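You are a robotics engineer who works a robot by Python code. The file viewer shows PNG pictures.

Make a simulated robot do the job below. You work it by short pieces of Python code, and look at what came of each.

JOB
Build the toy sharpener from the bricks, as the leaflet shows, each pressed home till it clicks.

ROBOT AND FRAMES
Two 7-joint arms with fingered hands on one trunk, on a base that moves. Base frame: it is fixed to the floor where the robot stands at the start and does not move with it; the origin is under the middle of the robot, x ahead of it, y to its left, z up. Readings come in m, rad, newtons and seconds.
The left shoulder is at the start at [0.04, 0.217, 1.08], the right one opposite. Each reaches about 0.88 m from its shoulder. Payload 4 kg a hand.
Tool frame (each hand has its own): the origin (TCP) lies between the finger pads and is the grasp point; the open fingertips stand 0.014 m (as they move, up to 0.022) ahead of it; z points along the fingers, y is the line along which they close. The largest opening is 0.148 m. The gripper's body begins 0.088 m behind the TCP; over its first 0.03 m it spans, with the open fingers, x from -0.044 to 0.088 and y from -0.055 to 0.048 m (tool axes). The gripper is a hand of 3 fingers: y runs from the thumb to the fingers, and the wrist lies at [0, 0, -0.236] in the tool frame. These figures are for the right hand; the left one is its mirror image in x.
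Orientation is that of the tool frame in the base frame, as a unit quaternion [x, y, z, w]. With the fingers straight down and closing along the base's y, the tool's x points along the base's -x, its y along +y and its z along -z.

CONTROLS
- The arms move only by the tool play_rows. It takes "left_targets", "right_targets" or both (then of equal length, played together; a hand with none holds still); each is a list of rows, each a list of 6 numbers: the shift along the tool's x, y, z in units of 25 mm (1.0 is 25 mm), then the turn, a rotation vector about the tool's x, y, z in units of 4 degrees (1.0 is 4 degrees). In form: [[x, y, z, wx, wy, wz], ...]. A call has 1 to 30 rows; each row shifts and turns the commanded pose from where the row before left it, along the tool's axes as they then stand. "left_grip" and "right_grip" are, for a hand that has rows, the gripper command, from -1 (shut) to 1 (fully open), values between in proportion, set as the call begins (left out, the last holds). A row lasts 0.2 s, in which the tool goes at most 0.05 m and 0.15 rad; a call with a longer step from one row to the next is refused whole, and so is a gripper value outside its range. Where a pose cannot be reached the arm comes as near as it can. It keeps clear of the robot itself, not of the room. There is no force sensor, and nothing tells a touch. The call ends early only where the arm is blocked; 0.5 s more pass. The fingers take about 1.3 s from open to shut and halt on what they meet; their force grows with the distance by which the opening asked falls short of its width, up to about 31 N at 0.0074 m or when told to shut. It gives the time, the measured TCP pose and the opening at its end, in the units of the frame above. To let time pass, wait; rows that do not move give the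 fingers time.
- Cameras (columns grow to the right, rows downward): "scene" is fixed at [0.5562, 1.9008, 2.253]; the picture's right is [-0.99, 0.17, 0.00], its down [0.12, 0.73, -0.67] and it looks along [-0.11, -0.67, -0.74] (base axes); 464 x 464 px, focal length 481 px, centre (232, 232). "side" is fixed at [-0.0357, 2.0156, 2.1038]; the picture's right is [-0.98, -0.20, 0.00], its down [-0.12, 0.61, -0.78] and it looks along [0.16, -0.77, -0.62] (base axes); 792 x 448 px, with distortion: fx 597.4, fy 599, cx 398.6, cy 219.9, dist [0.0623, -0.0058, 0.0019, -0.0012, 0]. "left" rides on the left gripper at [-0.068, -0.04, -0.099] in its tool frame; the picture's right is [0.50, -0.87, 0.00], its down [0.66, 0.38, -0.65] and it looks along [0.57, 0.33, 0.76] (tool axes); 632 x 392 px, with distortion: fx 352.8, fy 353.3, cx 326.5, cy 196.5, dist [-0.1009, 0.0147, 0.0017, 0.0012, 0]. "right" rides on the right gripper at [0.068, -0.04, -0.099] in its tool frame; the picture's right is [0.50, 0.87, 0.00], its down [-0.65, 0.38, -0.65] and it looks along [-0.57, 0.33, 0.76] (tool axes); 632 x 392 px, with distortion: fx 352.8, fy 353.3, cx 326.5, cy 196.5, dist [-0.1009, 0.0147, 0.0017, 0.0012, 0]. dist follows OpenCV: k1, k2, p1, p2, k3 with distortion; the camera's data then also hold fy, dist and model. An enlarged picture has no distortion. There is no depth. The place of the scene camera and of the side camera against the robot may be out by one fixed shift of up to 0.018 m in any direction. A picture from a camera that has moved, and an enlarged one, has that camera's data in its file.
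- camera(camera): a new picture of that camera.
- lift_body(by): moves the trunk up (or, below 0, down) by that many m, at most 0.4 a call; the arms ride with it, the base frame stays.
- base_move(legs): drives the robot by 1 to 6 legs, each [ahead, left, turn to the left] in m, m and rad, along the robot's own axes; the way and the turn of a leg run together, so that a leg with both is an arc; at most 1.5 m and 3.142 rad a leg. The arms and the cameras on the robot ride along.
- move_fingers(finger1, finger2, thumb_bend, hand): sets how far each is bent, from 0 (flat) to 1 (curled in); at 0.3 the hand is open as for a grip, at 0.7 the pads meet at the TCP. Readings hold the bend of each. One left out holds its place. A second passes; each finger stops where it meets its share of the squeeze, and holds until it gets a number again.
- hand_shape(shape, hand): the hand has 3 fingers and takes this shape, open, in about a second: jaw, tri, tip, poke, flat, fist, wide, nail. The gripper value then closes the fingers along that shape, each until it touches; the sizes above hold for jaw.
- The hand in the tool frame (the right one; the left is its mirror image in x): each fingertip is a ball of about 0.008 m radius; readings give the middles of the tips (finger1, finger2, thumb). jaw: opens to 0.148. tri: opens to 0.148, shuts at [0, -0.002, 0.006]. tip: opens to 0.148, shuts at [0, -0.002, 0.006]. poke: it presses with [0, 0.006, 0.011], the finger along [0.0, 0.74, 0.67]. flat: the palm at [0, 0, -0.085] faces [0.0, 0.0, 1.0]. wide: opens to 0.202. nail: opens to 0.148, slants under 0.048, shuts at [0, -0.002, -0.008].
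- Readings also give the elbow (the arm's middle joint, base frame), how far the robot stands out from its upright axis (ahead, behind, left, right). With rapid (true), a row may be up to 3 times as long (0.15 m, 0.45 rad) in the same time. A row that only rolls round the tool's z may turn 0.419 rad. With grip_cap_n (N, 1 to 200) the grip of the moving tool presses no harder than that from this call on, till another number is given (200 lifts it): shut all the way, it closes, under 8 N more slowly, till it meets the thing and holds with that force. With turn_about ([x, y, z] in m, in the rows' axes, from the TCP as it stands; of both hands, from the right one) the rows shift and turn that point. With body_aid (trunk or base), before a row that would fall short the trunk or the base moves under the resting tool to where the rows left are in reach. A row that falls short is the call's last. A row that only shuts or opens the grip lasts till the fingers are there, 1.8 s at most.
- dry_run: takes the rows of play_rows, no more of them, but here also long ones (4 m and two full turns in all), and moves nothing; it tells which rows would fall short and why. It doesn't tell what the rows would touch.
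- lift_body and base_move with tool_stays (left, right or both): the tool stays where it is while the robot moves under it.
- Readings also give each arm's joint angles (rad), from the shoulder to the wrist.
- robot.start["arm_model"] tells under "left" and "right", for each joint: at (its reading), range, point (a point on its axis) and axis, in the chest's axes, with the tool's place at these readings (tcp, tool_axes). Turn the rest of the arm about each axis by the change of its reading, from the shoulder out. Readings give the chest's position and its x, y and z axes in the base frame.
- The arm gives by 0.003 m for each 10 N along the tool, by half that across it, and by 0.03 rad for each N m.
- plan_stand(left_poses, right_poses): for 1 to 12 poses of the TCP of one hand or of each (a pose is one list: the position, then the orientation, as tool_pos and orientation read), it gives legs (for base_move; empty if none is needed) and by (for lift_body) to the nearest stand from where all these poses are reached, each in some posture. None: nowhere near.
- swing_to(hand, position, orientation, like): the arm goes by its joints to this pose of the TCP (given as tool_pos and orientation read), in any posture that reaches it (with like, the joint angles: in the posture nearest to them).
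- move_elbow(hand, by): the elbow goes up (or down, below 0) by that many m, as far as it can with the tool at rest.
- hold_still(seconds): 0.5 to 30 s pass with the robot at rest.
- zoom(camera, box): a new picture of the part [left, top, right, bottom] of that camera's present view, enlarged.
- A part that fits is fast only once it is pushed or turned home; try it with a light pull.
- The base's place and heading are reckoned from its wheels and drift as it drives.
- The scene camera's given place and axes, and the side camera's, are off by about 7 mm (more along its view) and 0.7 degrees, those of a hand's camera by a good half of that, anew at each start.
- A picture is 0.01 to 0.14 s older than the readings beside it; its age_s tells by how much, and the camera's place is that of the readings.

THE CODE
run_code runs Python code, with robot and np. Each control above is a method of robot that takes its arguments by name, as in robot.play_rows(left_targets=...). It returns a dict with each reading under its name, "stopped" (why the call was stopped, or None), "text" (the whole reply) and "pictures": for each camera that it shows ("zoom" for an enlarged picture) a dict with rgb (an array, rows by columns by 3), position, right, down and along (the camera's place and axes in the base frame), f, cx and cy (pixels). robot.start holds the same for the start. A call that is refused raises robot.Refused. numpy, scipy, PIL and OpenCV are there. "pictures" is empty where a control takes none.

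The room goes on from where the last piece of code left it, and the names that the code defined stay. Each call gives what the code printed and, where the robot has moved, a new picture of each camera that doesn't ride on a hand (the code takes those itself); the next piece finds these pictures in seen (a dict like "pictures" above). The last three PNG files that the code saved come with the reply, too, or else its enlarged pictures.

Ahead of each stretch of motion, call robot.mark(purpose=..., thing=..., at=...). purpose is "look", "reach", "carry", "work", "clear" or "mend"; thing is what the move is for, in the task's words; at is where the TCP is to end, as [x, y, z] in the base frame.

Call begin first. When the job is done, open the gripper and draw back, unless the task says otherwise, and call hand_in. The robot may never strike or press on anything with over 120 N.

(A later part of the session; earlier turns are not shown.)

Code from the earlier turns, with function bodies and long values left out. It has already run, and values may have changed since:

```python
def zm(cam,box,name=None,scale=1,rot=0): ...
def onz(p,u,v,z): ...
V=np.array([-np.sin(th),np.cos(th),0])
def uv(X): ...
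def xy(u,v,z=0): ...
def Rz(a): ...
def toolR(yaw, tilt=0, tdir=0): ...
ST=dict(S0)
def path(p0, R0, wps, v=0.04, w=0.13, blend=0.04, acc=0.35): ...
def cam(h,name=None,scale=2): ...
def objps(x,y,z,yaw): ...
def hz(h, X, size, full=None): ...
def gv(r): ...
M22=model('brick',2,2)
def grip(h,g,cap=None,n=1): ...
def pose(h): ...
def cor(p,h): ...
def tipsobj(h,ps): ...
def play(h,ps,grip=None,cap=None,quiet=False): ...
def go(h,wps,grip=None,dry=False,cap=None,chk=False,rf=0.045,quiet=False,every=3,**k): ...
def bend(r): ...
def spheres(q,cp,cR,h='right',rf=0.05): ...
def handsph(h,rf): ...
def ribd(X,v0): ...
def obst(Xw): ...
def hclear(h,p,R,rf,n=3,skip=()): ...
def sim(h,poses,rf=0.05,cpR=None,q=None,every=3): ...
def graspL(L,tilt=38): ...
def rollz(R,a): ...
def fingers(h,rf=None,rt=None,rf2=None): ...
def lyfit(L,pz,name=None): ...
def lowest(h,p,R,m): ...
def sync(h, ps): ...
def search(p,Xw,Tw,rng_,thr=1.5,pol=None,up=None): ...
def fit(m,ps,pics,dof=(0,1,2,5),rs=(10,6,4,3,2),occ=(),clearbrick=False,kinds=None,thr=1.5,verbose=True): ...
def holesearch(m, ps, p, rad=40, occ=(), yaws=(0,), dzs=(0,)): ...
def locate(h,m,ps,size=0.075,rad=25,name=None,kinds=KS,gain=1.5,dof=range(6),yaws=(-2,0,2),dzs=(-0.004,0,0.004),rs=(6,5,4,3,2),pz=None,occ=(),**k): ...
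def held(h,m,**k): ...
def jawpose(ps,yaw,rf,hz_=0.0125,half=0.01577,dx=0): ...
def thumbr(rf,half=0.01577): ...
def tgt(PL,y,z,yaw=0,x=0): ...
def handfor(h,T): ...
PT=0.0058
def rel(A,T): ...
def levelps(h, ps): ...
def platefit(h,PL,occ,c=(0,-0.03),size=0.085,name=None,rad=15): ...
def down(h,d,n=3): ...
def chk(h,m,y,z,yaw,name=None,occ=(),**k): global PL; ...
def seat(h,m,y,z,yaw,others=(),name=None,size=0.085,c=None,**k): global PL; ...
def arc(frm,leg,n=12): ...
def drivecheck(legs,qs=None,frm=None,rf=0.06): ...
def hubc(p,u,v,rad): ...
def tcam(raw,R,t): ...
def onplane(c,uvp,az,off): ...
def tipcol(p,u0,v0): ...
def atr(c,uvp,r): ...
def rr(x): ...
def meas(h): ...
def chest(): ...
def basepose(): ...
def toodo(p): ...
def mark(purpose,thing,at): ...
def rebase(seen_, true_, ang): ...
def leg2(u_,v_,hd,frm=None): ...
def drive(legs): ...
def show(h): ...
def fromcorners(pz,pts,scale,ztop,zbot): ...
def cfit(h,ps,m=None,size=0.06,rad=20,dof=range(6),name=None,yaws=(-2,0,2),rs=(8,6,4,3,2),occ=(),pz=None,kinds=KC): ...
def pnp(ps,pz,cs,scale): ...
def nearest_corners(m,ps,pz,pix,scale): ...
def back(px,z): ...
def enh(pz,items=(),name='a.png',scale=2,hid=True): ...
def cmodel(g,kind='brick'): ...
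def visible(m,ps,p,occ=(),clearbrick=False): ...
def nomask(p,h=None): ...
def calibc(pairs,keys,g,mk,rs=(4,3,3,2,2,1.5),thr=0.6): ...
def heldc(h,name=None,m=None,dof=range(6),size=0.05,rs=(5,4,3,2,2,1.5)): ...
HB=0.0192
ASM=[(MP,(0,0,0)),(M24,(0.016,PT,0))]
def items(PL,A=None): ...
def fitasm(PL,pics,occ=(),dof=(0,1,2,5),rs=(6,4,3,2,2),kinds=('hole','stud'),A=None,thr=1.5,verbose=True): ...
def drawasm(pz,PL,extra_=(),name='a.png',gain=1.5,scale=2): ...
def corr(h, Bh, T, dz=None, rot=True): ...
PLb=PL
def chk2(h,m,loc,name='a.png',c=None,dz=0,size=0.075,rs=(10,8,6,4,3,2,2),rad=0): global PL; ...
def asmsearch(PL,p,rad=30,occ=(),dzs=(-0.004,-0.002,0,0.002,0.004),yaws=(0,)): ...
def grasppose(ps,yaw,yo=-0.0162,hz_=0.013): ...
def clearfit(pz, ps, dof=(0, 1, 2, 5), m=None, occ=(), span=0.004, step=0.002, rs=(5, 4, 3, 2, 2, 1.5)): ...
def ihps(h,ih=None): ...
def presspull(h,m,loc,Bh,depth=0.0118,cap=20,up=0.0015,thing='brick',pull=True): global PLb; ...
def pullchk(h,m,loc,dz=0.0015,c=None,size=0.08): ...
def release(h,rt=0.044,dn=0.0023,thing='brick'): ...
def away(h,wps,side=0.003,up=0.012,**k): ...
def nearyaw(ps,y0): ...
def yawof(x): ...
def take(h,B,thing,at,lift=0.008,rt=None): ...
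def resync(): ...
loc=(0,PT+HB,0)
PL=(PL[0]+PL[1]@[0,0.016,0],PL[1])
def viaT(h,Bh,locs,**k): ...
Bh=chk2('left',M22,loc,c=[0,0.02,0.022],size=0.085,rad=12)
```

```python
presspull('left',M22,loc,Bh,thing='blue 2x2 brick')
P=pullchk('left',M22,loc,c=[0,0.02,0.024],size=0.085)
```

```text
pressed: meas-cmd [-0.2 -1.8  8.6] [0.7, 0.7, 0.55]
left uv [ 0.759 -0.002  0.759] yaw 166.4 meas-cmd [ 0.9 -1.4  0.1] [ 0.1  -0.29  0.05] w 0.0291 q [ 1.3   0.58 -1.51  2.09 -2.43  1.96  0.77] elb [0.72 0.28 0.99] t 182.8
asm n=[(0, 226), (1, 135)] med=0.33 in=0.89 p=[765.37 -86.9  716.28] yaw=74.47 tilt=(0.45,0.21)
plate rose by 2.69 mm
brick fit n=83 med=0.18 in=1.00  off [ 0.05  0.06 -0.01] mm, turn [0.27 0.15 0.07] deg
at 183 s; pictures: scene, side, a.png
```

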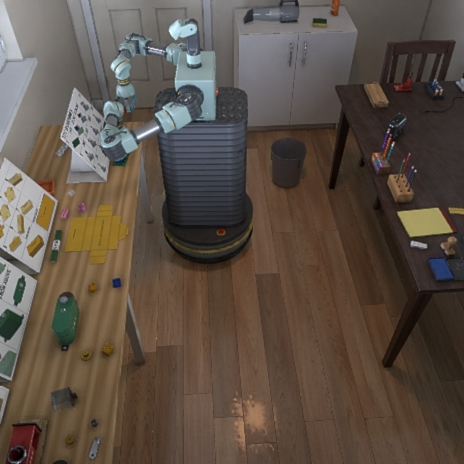

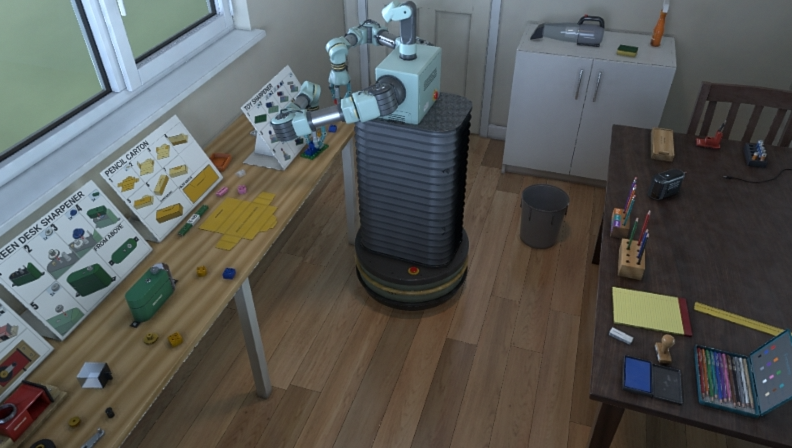

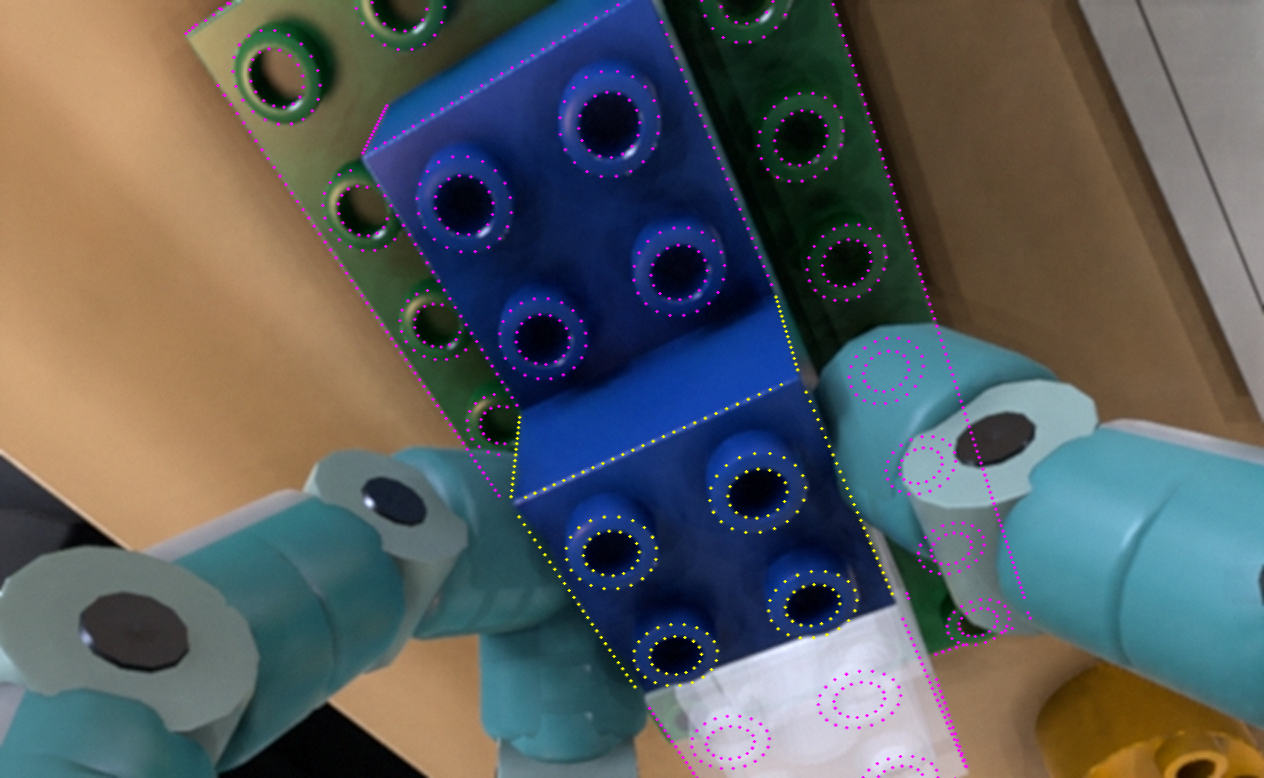

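```python
ASM.append((M22,loc))
def release(h,rt=0.044,dn=0.0025,sh=0.003,thing='brick',c=None):
    global PL
    p0,R0=pose(h);e=p0+R0[:,1]*sh;mark('clear',thing,e-[0,0,dn])
    play(h,[(e,R0),(e-[0,0,dn],R0)] if sh>0.0035 else [(e-[0,0,dn],R0)],quiet=True)
    fingers(h,None,rt)
    P=levelps(h,(PLb[0]+R0[:,1]*(sh-0.003),PLb[1]));pz=hz(h,P[0]+P[1]@(c if c is not None else [0,0,0.03]),0.09)
    PL=fitasm(asmsearch(P,pz,25),[pz]);print(uv(PL[0]))
release('left',sh=0.006,thing='blue 2x2 brick',c=[0,0.015,0.025])
parkL=xy(0.70,0.28,0.87)
mark('clear','blue 2x2 brick',parkL)
p0,R0=pose('left')
away('left',[(p0+R0[:,1]*0.003+[0,0,0.05],R0),(parkL,toolR(165))])
loc=(0.032,PT+HB,0)
pz=hz('right',PL[0]+[0,0,0.02],0.16)
Pr=fitasm(asmsearch(levelps('right',PL),pz,20),[pz]);drawasm(pz,Pr,[],'a.png')
Rh=held('right',M22,size=0.055,rad=10)
hp,hR=handfor('right',tgt(PL,0.037,PT+HB+0.032));print(yawof(hR))
p0,R0=pose('right')
wps=[(hp+[0,0,0.035]-V*0.05,hR),(hp,hR)]
q=sim('right',path(p0,R0,wps),(0.0085,0.036),every=2)
```

```text
t 184.8 w 0.0294 [0.72, 0.72, 0.5] [[-6.2, -0.4, 2.4], [5.1, -1.2, 3.9], [-0.2, -45.4, 6.2]] []
asm n=[(0, 226), (1, 140), (4, 144)] med=0.41 in=0.90 p=[768.56 -87.   716.16] yaw=74.76 tilt=(0.12,0.12)
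[ 0.7735 -0.0035  0.7162]
left uv [0.703 0.279 0.869] yaw 164.7 meas-cmd [ 2.7 -1.2 -0.9] [-0.27 -0.21 -0.34] w 0.0295 q [ 1.55  1.44 -1.44  2.26 -2.18  2.03  0.03] elb [0.5  0.47 1.08] t 188.2
asm n=[(0, 31)] med=0.52 in=0.68 p=[758.88 -95.82 714.09] yaw=74.99 tilt=(-0.16,0.04)
fit n=133 med=0.14 in=0.98 p=[ 720.02 -321.8   831.59] yaw=60.10 tilt=(1.30,0.34)
  in hand p=[  0.87 -14.59  18.41] yaw=179.61 tilt=(-0.95,-0.95) tips [[-20.1, -3.8, 14.1], [-20.4, 8.6, 12.8], [20.7, 0.4, 12.5]]
164.3771126858807
0 [ 0.739 -0.223  0.849] [ 1.52  0.56 -1.49  2.15 -2.24  2.01  1.29] 0.0 [ 0.7  -0.5   1.07] [(0.101, 'leaf', 'Ttip'), (0.118, 'rib', 'Ttip'), (0.12, 'table', 'Ftip')]
2 [ 0.746 -0.164  0.842] [ 1.51  0.39 -1.5   2.05 -2.26  2.    1.29] 0.0 [ 0.73 -0.44  1.06] [(0.091, 'leaf', 'Ttip'), (0.091, 'rib', 'Ttip'), (0.113, 'table', 'Ftip')]
4 [ 0.755 -0.094  0.835] [ 1.51  0.19 -1.53  1.89 -2.28  1.97  1.26] 0.0 [ 0.75 -0.37  1.06] [(0.079, 'leaf', 'Ttip'), (0.1, 'rib', 'Tknuck'), (0.106, 'table', 'Ftip')]
6 [ 0.763 -0.025  0.825] [ 1.5   0.01 -1.55  1.7  -2.28  1.94  1.2 ] 0.0 [ 0.75 -0.31  1.05] [(0.067, 'leaf', 'Ttip'), (0.096, 'table', 'Ftip'), (0.125, 'rib', 'Ttip')]
8 [0.765 0.026 0.798] [ 1.46 -0.13 -1.58  1.52 -2.31  1.89  1.17] 0.0 [ 0.74 -0.26  1.04] [(0.052, 'leaf', 'Ttip'), (0.069, 'table', 'Ftip'), (0.075, 'rib', 'Ttip')]
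9 [0.765 0.036 0.791] [ 1.44 -0.16 -1.59  1.48 -2.31  1.88  1.17] 0.0 [ 0.74 -0.25  1.03] [(0.048, 'leaf', 'Ttip'), (0.062, 'table', 'Ftip'), (0.066, 'rib', 'Ttip')]
worst (0.048, 'leaf', 'Ttip', 9)
at 188 s; pictures: scene, side, a.png
```

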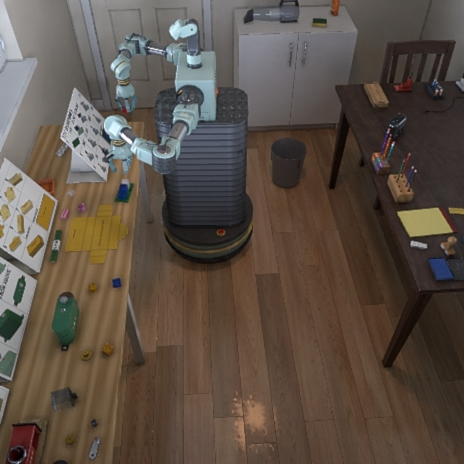

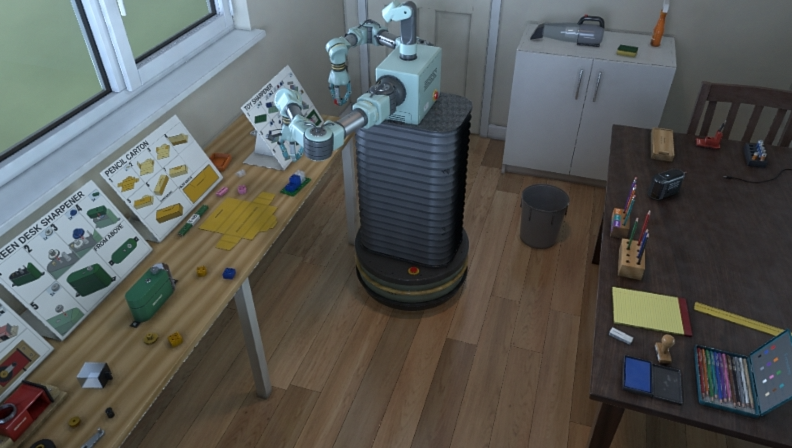

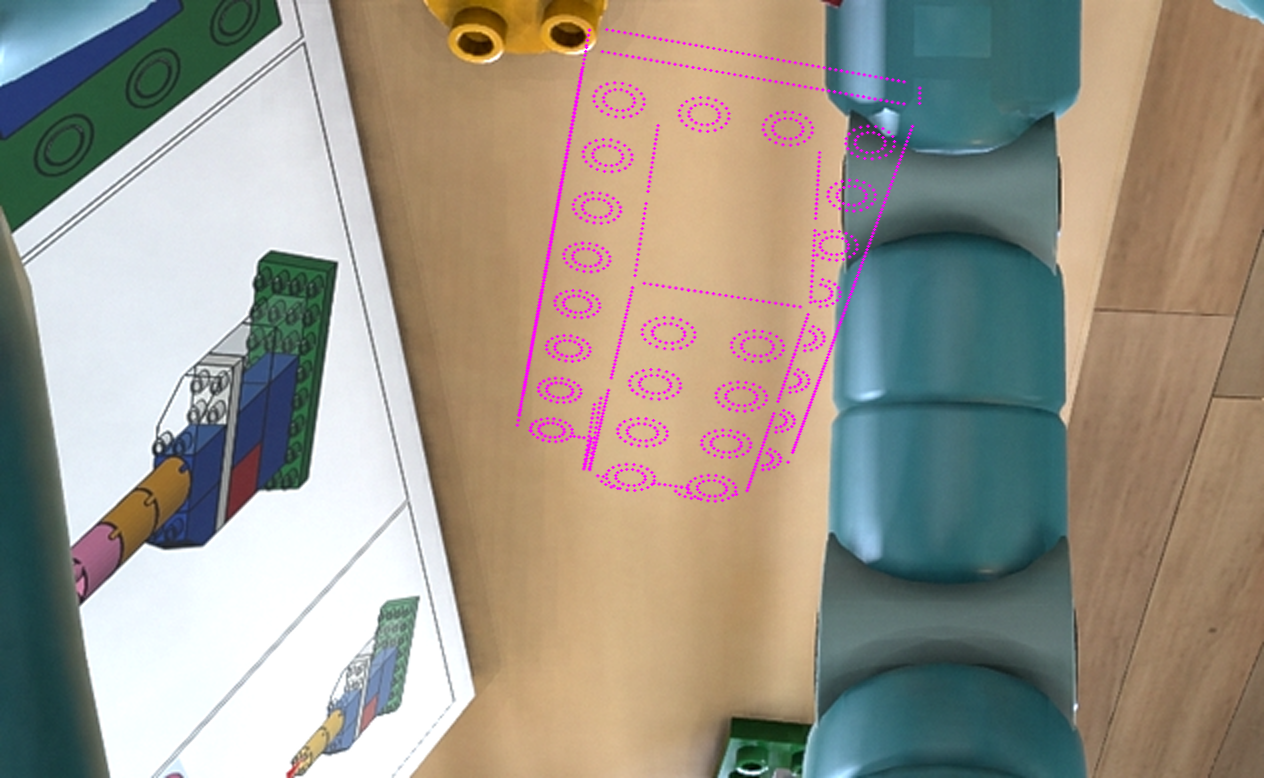

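```python
print(ST['left_bend'],ST['left_fingertips'],ST['left_width'])
p=cor(cam('left'),'left');enh(p,[],'a.png',2)
zm('side',[260,140,340,215],'b.png',2)
zm('scene',[85,150,160,225],'c.png',2)
```

```text
[0.72, 0.72, 0.49] [[-0.0061, -0.0009, 0.0023], [0.0051, -0.0012, 0.0039], [0.0001, -0.0455, 0.0059]] 0.0295
at 188 s; pictures: a.png, b.png, c.png
```

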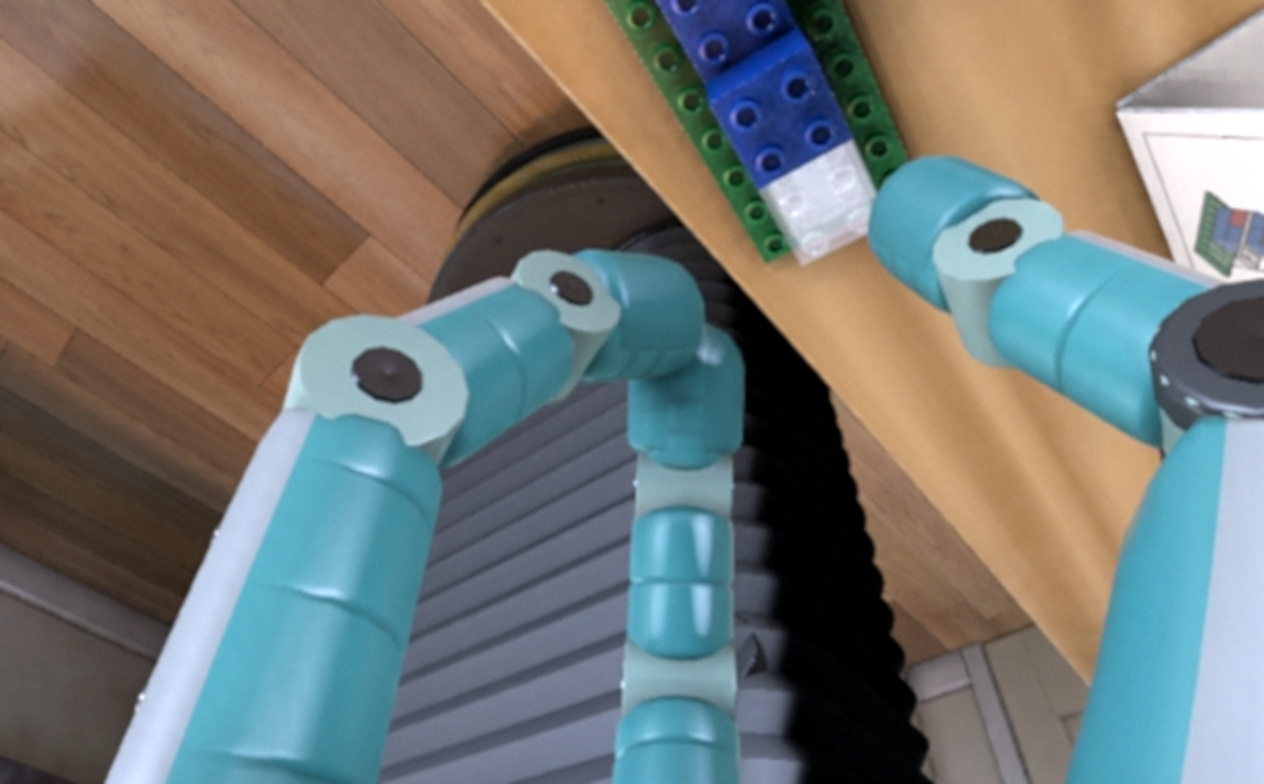

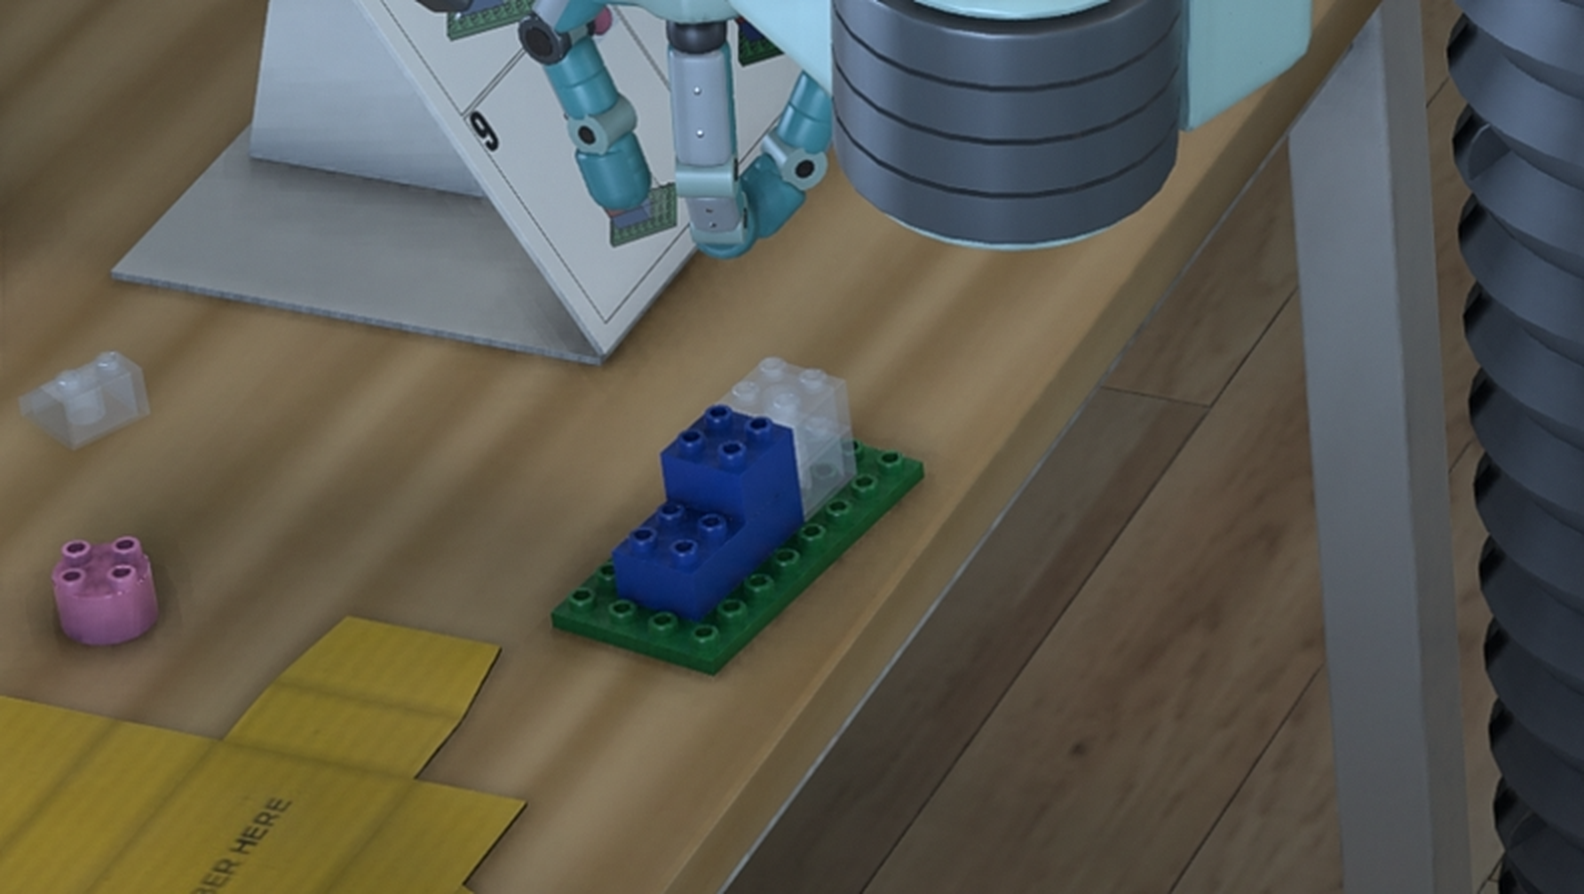

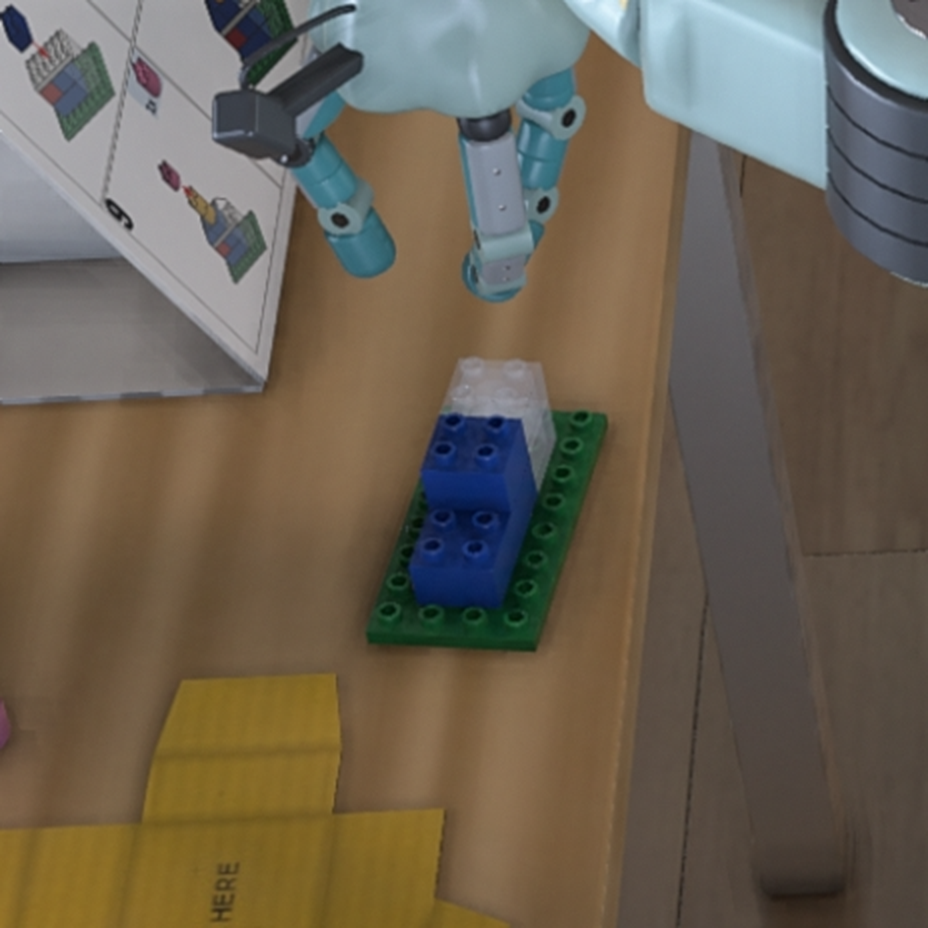

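```python
PLhome=(np.array([0.757,-0.088,0.714]),Rz(np.radians(74-90)))
X=np.array([onz(p,a/2,b/2,0.7142+PT+HB+0.019+0.0041) for a,b in((744,117),(797,88),(819,135),(769,162))]);c=X.mean(0);d=(X[0]+X[1]-X[2]-X[3]);yw=np.degrees(np.arctan2(d[1],d[0]));print(c,yw)
P=levelps('left',objps(c[0],c[1],0.7142,yw))
pz=hz('left',P[0]+[0,0,0.03],0.16)
P=fitasm(P,[pz],rs=(10,8,6,4,3,2,2));print(uv(P[0]))
for m,l in ASM[1:]:
    if not m.get('clear'):
        its=[x for x,(m2,l2) in zip(items(P),ASM) if l2!=l];Bq=locate('left',m,tgt(P,*l),pz=pz,rad=0,occ=its,verbose=False,dof=(0,1,2,5),rs=(3,2,2));print(fit.txt,rel(Bq,tgt(P,*l)))
drawasm(pz,P,[],'a.png')
```

```text
[0.7513 0.179  0.7623] 76.78977978503558
asm n=[(0, 390), (1, 107), (4, 143)] med=0.37 in=0.88 p=[751.78 179.29 716.14] yaw=77.20 tilt=(0.21,-0.27)
[0.728  0.2594 0.7161]
fit n=56 med=0.23 in=1.00  off [-0.24 -0.34 -2.12] mm, turn [-0.    0.    0.03] deg
fit n=94 med=0.22 in=0.97  off [-0.02  0.58  1.03] mm, turn [ 0.   -0.   -0.44] deg
at 188 s; pictures: a.png
```

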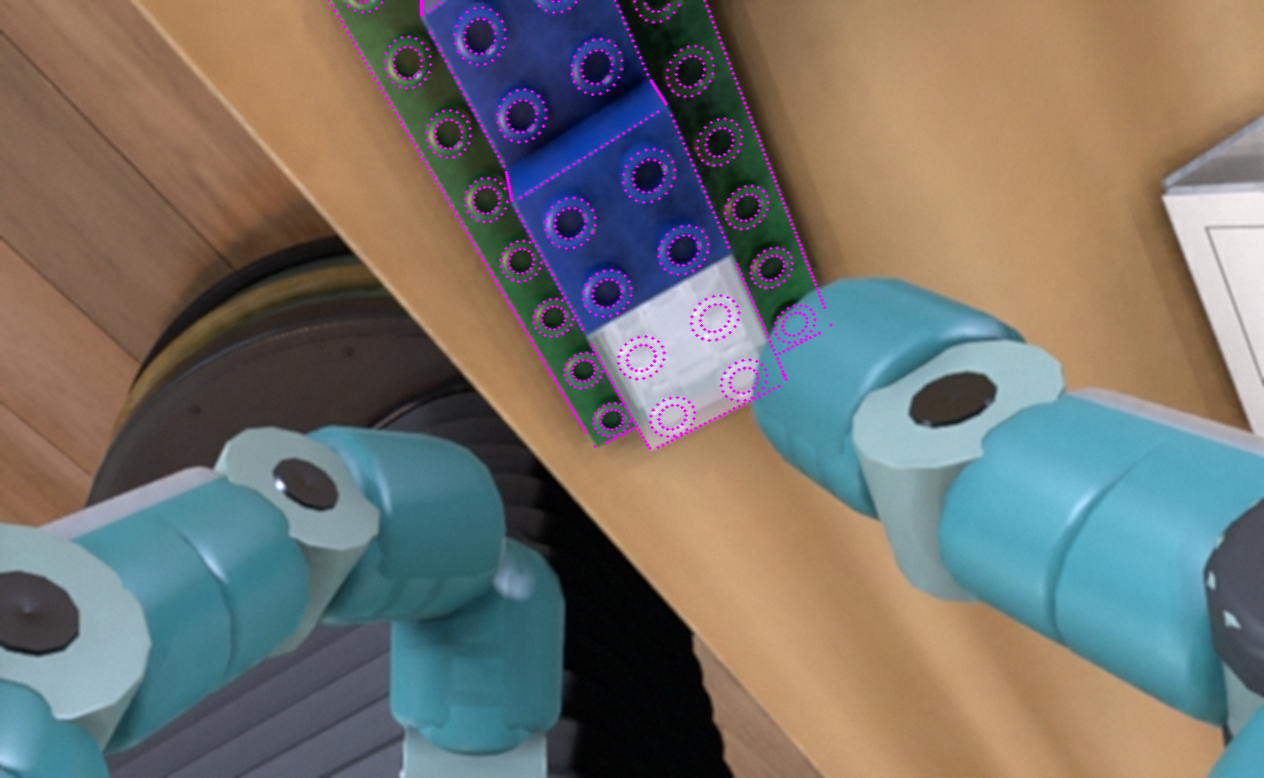

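```python
loc1=(0,PT+HB,0)
B=tgt((np.r_[P[0][:2],0.7145],P[1]),*loc1)
g,gR=grasppose(B,nearyaw(B,165),yo=-0.0162,hz_=0.012)
mark('mend','toy sharpener model',g)
fingers('left',0.0085,0.045)
go('left',[(g+[0,0,0.06],gR),(g+[0,0,0.023],gR)],v=0.03,blend=0.02)
pz=hz('left',P[0]+P[1]@[0,0.01,0.025],0.10)
P=fitasm(asmsearch(levelps('left',P),pz,25),[pz]);drawasm(pz,P,[],'a.png')
```

```text
t 189.8 w 0.0356 [0.69, 0.69, 0.5] [[-9.1, 4.3, 5.6], [9.3, 4.6, 6.2], [0.1, -45.5, 5.9]] []
left uv [0.712 0.259 0.779] yaw 167.0 meas-cmd [-0.1 -2.5 -1.1] [-0.07  0.09 -0.18] w 0.0356 q [ 1.32  1.36 -1.5   2.24 -2.27  1.76  0.26] elb [0.52 0.46 1.05] t 191.5
asm n=[(0, 247), (1, 138), (4, 141)] med=0.35 in=0.89 p=[752.48 179.23 715.66] yaw=77.28 tilt=(-0.09,-0.07)
at 192 s; pictures: scene, side, a.png
```

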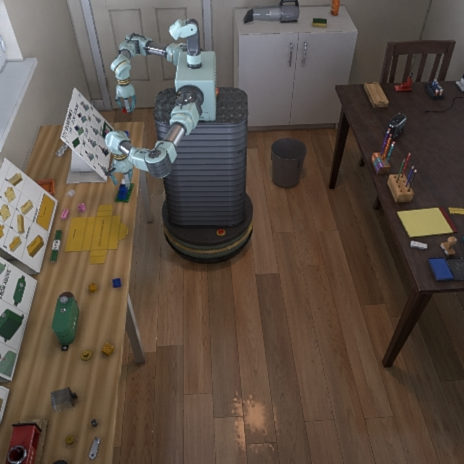

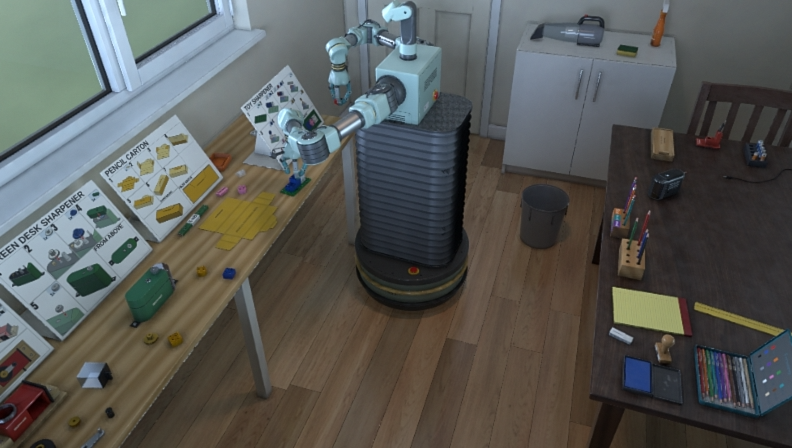

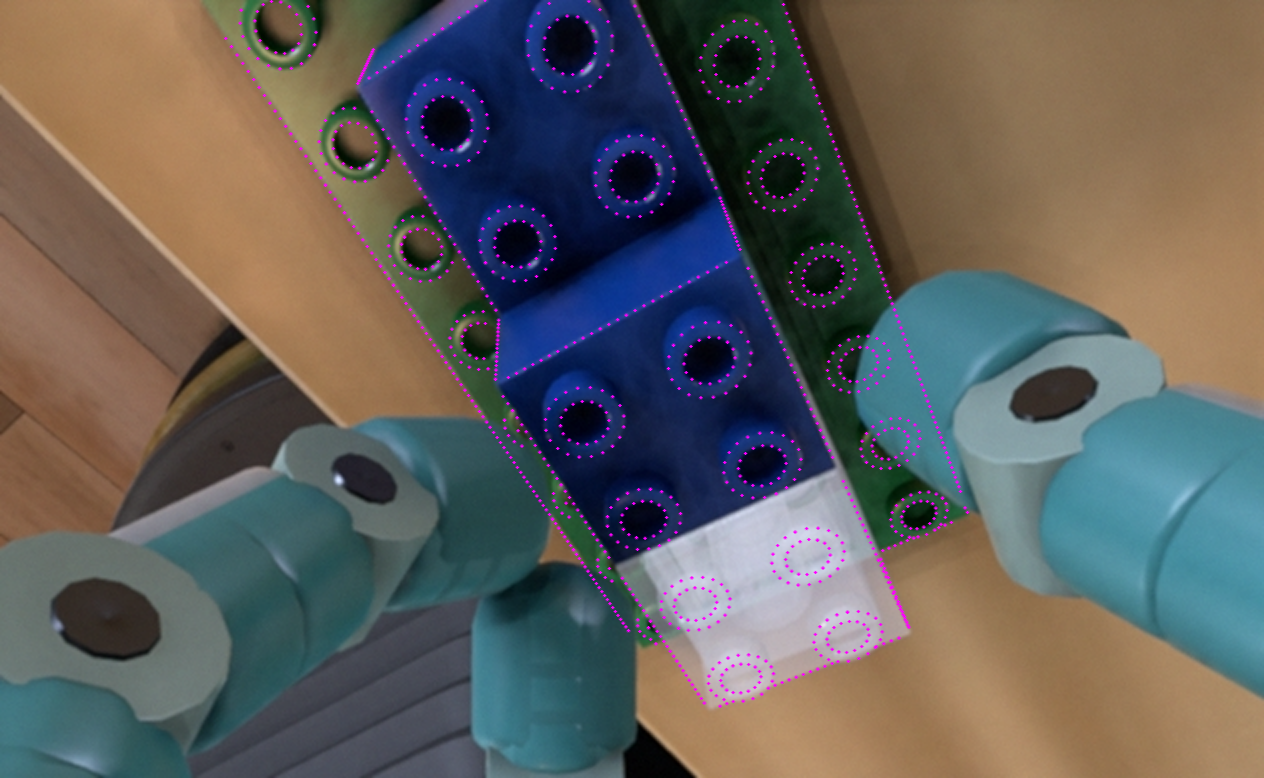

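```python
B=tgt(P,*loc1)
g,gR=grasppose(B,nearyaw(B,165),yo=-0.0158,hz_=0.0118)
go('left',[(g+[0,0,0.012],gR),(g,gR)],v=0.011,blend=0.004)
fingers('left',0.0085,thumbr(0.0085)-0.0047)
p0,R0=pose('left')
play('left',[(p0,R0),(p0,R0),(p0+[0,0,0.002],R0),(p0+[0,0,0.006],R0)],grip=-1,cap=15,quiet=True)
P1=(P[0]+[0,0,0.006]+R0[:,1]*0.003,P[1]);pz=hz('left',P1[0]+P1[1]@[0,0.015,0.025],0.09)
P1=fitasm(asmsearch(P1,pz,25),[pz],dof=range(6));drawasm(pz,P1,[],'a.png');print(ST['left_fingertips'],ST['left_width'],tipsobj('left',tgt(P1,*loc1)).tolist())
```

```text
left uv [0.713 0.26  0.76 ] yaw 167.2 meas-cmd [-0.4 -1.5  1.6] [ 0.16 -0.02 -0.1 ] w 0.0367 q [ 1.27  1.35 -1.52  2.22 -2.3   1.7   0.3 ] elb [0.52 0.46 1.05] t 192.8
t 193.8 w 0.0281 [0.68, 0.68, 0.55] [[-10.3, 6.3, 5.7], [7.5, 6.7, 5.3], [0.5, -35.1, 5.9]] []
asm n=[(0, 210), (1, 143), (4, 137)] med=0.35 in=0.87 p=[751.95 180.6  721.35] yaw=75.92 tilt=(1.01,-0.12)
[[-0.0065, 0.005, 0.0052], [0.0053, 0.0052, 0.0047], [0.0003, -0.0367, 0.0069]] 0.0297 [[-20.8, 4.7, 12.6], [-20.7, -7.1, 13.0], [21.1, -1.1, 11.6]]
at 195 s; pictures: scene, side, a.png
```

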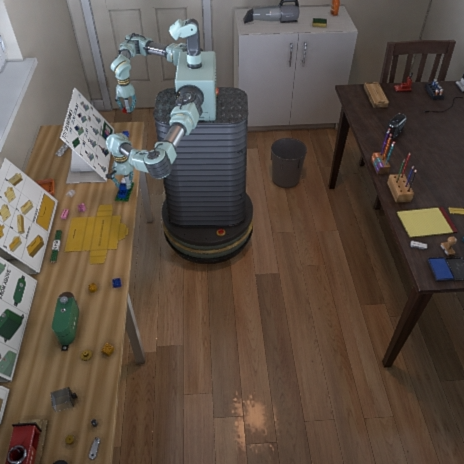

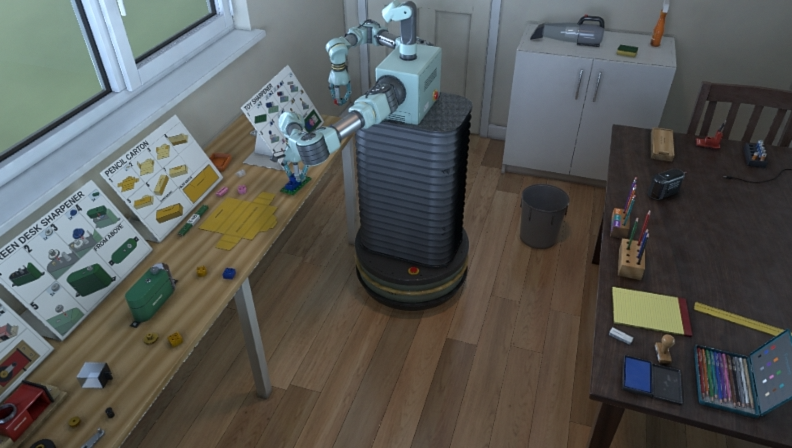

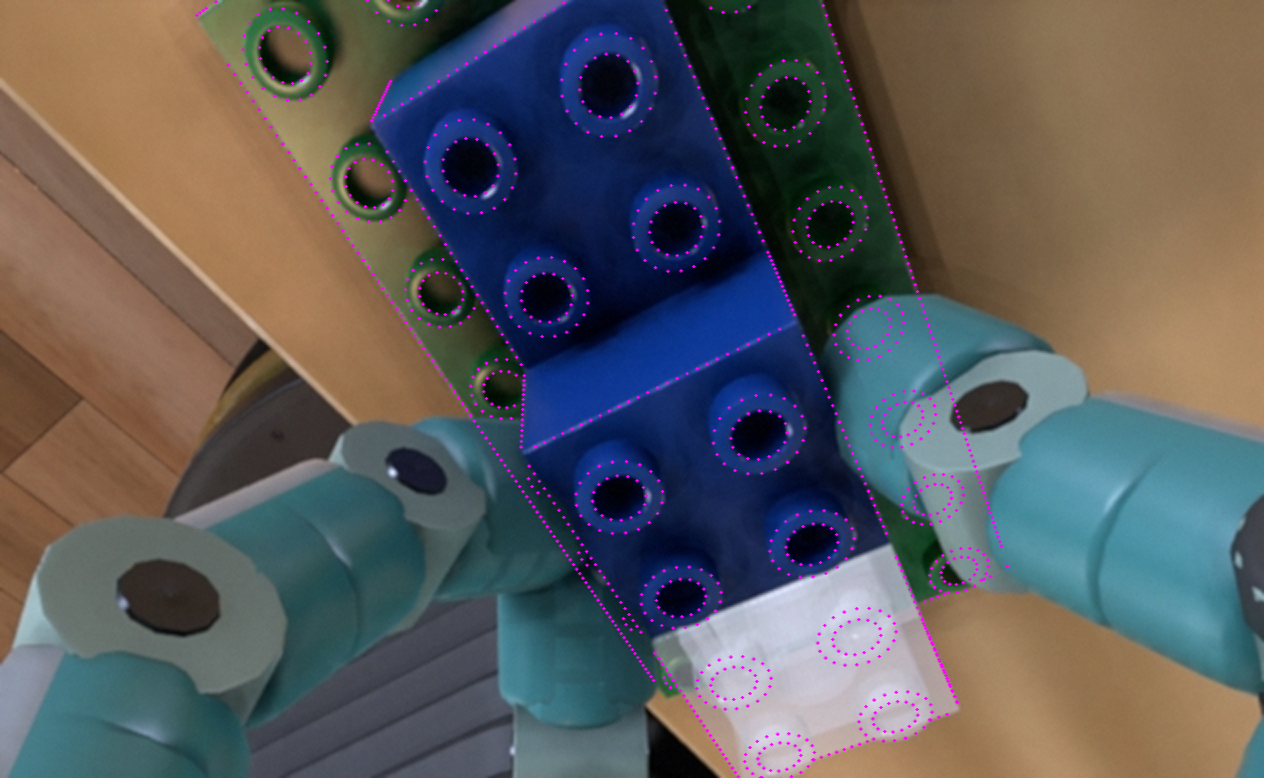

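```python
H_=corr('left',P1,(np.r_[PLhome[0][:2],0.7135],PLhome[1]));p0,R0=pose('left')
mark('mend','toy sharpener model',H_[0])
go('left',[(p0+[0,0,0.012],R0),(H_[0]+[0,0,0.018],H_[1]),(H_[0]+[0,0,0.003],H_[1])],v=0.03,blend=0.012)
play('left',[(H_[0]+[0,0,0.001],H_[1]),H_],quiet=True)
pz=hz('left',PLhome[0]+PLhome[1]@[0,0.015,0.025],0.09)
P1=fitasm(asmsearch(levelps('left',PLhome),pz,20),[pz],dof=range(6))
mark('clear','toy sharpener model',H_[0])
grip('left',gv(0.046),n=3)
pz=hz('left',PLhome[0]+PLhome[1]@[0,0.015,0.025],0.09)
PL=fitasm(asmsearch(levelps('left',P1),pz,20),[pz]);drawasm(pz,PL,[],'a.png');print(uv(PL[0]))
```

```text
left uv [ 0.747 -0.004  0.761] yaw 165.4 meas-cmd [0.9 0.5 1.7] [0.18 0.02 0.03] w 0.031 q [ 1.31  0.57 -1.54  2.16 -2.48  1.96  0.83] elb [0.72 0.27 1.  ] t 198.9
asm n=[(0, 205), (1, 140), (4, 136)] med=0.32 in=0.89 p=[758.79 -88.37 713.74] yaw=73.53 tilt=(-0.17,0.38)
t 201.3 w 0.0759 [0.5, 0.49, 0.49] [[-0.0386, 0.0234, 0.0055], [0.0401, 0.0238, 0.0058], [-0.0003, -0.0461, 0.0055]] []
asm n=[(0, 292), (1, 141), (4, 141)] med=0.41 in=0.89 p=[759.33 -88.37 714.9 ] yaw=73.54 tilt=(0.16,0.32)
[ 0.7644 -0.0058  0.7149]
at 201 s; pictures: scene, side, a.png
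```

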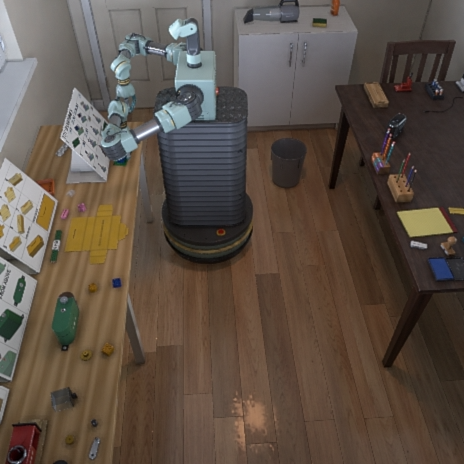

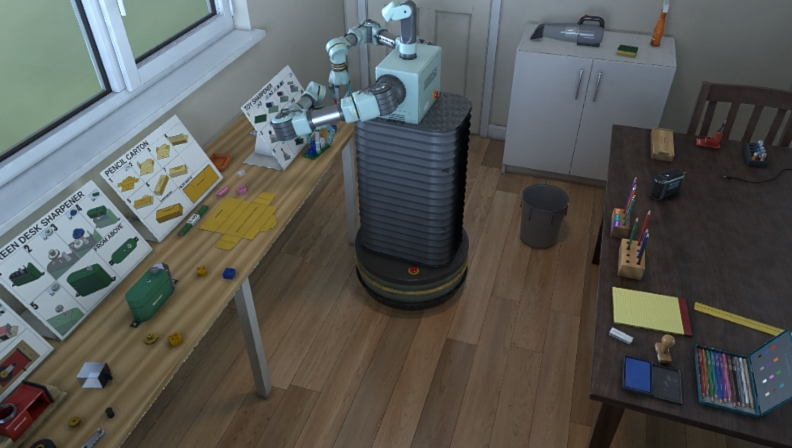

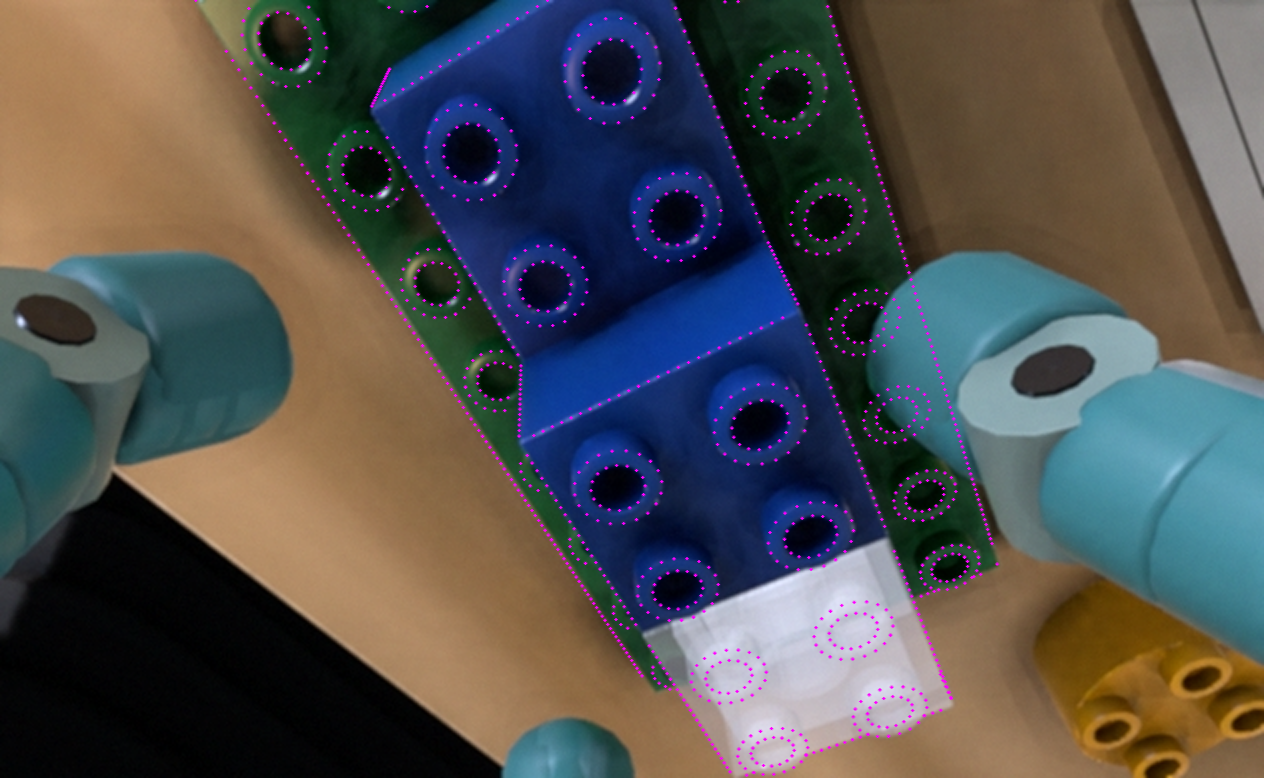

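```python
mark('clear','toy sharpener model',parkL)
p0,R0=pose('left')
go('left',[(p0+[0,0,0.055],R0),(parkL,toolR(165))],blend=0.03)
loc=(0.032,PT+HB,0)
Rh=held('right',M22,size=0.055,rad=10)
hp,hR=handfor('right',tgt(PL,0.038,PT+HB+0.032))
mark('carry','red 2x2 brick',hp-[0,0,0.028])
go('right',[(hp+[0,0,0.035]-V*0.05,hR),(hp,hR)])
Rh=chk2('right',M22,loc,c=[0,0.0,0.03],size=0.12,rad=30)
```

```text
left uv [0.702 0.281 0.872] yaw 165.1 meas-cmd [2.4 1.  1.9] [0.25 0.05 0.07] w 0.0759 q [ 1.56  1.44 -1.44  2.26 -2.19  2.04  0.02] elb [0.49 0.47 1.08] t 204.4
fit n=133 med=0.14 in=0.98 p=[ 720.07 -321.86  831.62] yaw=59.85 tilt=(1.57,0.58)
  in hand p=[  0.89 -14.66  18.38] yaw=179.87 tilt=(-1.30,-1.06) tips [[-19.4, -4.1, 14.0], [-20.6, 8.4, 12.8], [20.6, 0.5, 12.5]]
right uv [0.758 0.033 0.788] yaw 163.7 meas-cmd [ 1.3 -2.3 -2.1] [-0.17  0.42  0.26] w 0.0285 q [ 1.44 -0.15 -1.6   1.54 -2.31  1.87  1.23] elb [ 0.74 -0.25  1.04] t 207.0
  in hand p=[  1.07 -14.79  18.24] yaw=179.97 tilt=(-1.64,-0.92) tips [[-19.5, -4.0, 13.9], [-20.7, 8.5, 12.8], [20.5, 0.6, 12.3]]
asm n=[(0, 156), (1, 40), (4, 143)] med=0.29 in=0.96 p=[758.63 -87.07 717.76] yaw=73.35 tilt=(-0.42,-0.17)
off [ 1.44  5.4  28.85] mm, turn [-0.97  0.27  0.08] deg meas-cmd [ 1.3 -2.3 -2.1]
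at 207 s; pictures: scene, side, a.png
```

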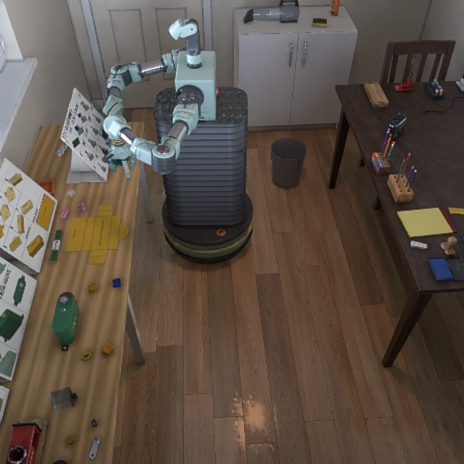

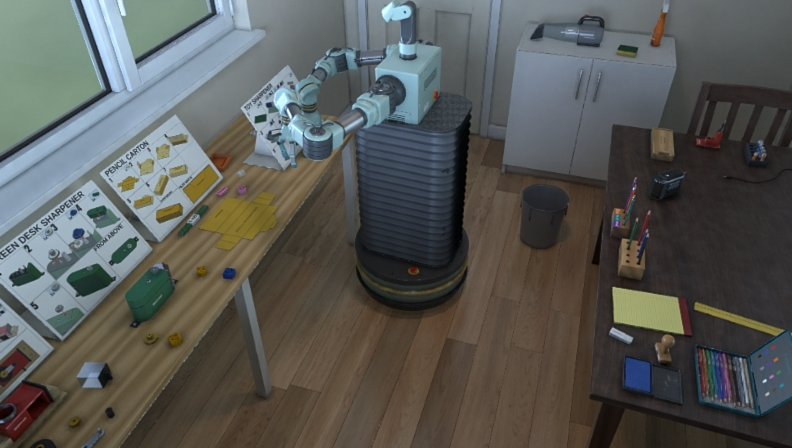

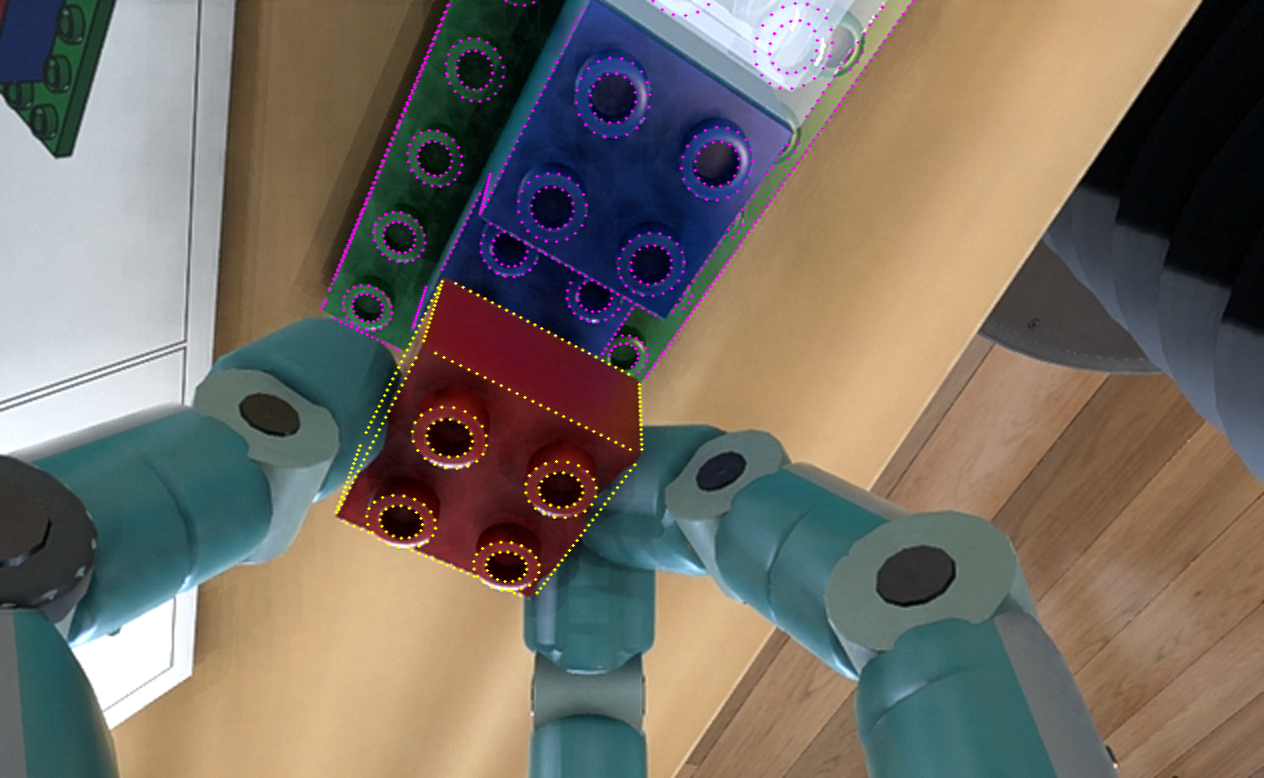

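```python
viaT('right',Rh,[(0.0348,PT+HB+0.025),(0.0345,PT+HB+0.016),(0.0335,PT+HB+0.0058)],v=0.011,blend=0.003)
Rh=chk2('right',M22,loc,c=[0,0.005,0.035],size=0.085,rad=12,name='b.png')
d=PL[1].T@(Rh[0]-tgt(PL,*loc)[0])
if abs(d[0])<0.002 and 0<d[1]<0.004 and d[2]>0.0042:
    play('right',[corr('right',Rh,tgt(PL,*l)) for l in [(0.0324,PT+HB+0.0055),(0.0321,PT+HB+0.0047),(0.0321,PT+HB+0.0029)]])
    Rh=chk2('right',M22,loc,c=[0,0.005,0.035],size=0.085,rad=12)
```

```text
right uv [0.756 0.03  0.765] yaw 163.7 meas-cmd [ 0.9 -1.  -1.6] [-0.16  0.17  0.34] w 0.0285 q [ 1.39 -0.13 -1.61  1.56 -2.37  1.85  1.25] elb [ 0.74 -0.26  1.01] t 208.3
  in hand p=[  0.57 -14.42  18.64] yaw=179.40 tilt=(-0.97,-1.24) tips [[-19.8, -4.5, 14.7], [-20.3, 8.4, 12.9], [20.8, 0.0, 12.8]]
asm n=[(0, 104), (4, 140)] med=0.25 in=0.98 p=[758.19 -88.23 716.85] yaw=73.14 tilt=(-0.17,-0.16)
off [-0.53  3.2   6.37] mm, turn [0.75 0.08 0.79] deg meas-cmd [ 0.9 -1.  -1.6]
right uv [0.756 0.029 0.762] yaw 162.6 meas-cmd [ 1.2  0.4 -0.9] [ 0.08 -0.04  0.07] w 0.0285 q [ 1.39 -0.13 -1.62  1.56 -2.38  1.86  1.26] elb [ 0.74 -0.26  1.01] t 209.4
  in hand p=[  0.47 -14.4   18.66] yaw=179.18 tilt=(-0.74,-1.26) tips [[-19.8, -4.4, 14.8], [-20.3, 8.4, 12.9], [20.8, -0.1, 12.8]]
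asm n=[(0, 103), (4, 141)] med=0.23 in=0.98 p=[758.28 -88.95 716.92] yaw=73.41 tilt=(0.04,0.08)
off [-0.23  0.72  2.97] mm, turn [ 0.52 -0.12 -0.04] deg meas-cmd [ 1.2  0.4 -0.9]
at 209 s; pictures: scene, side, b.png, a.png
```

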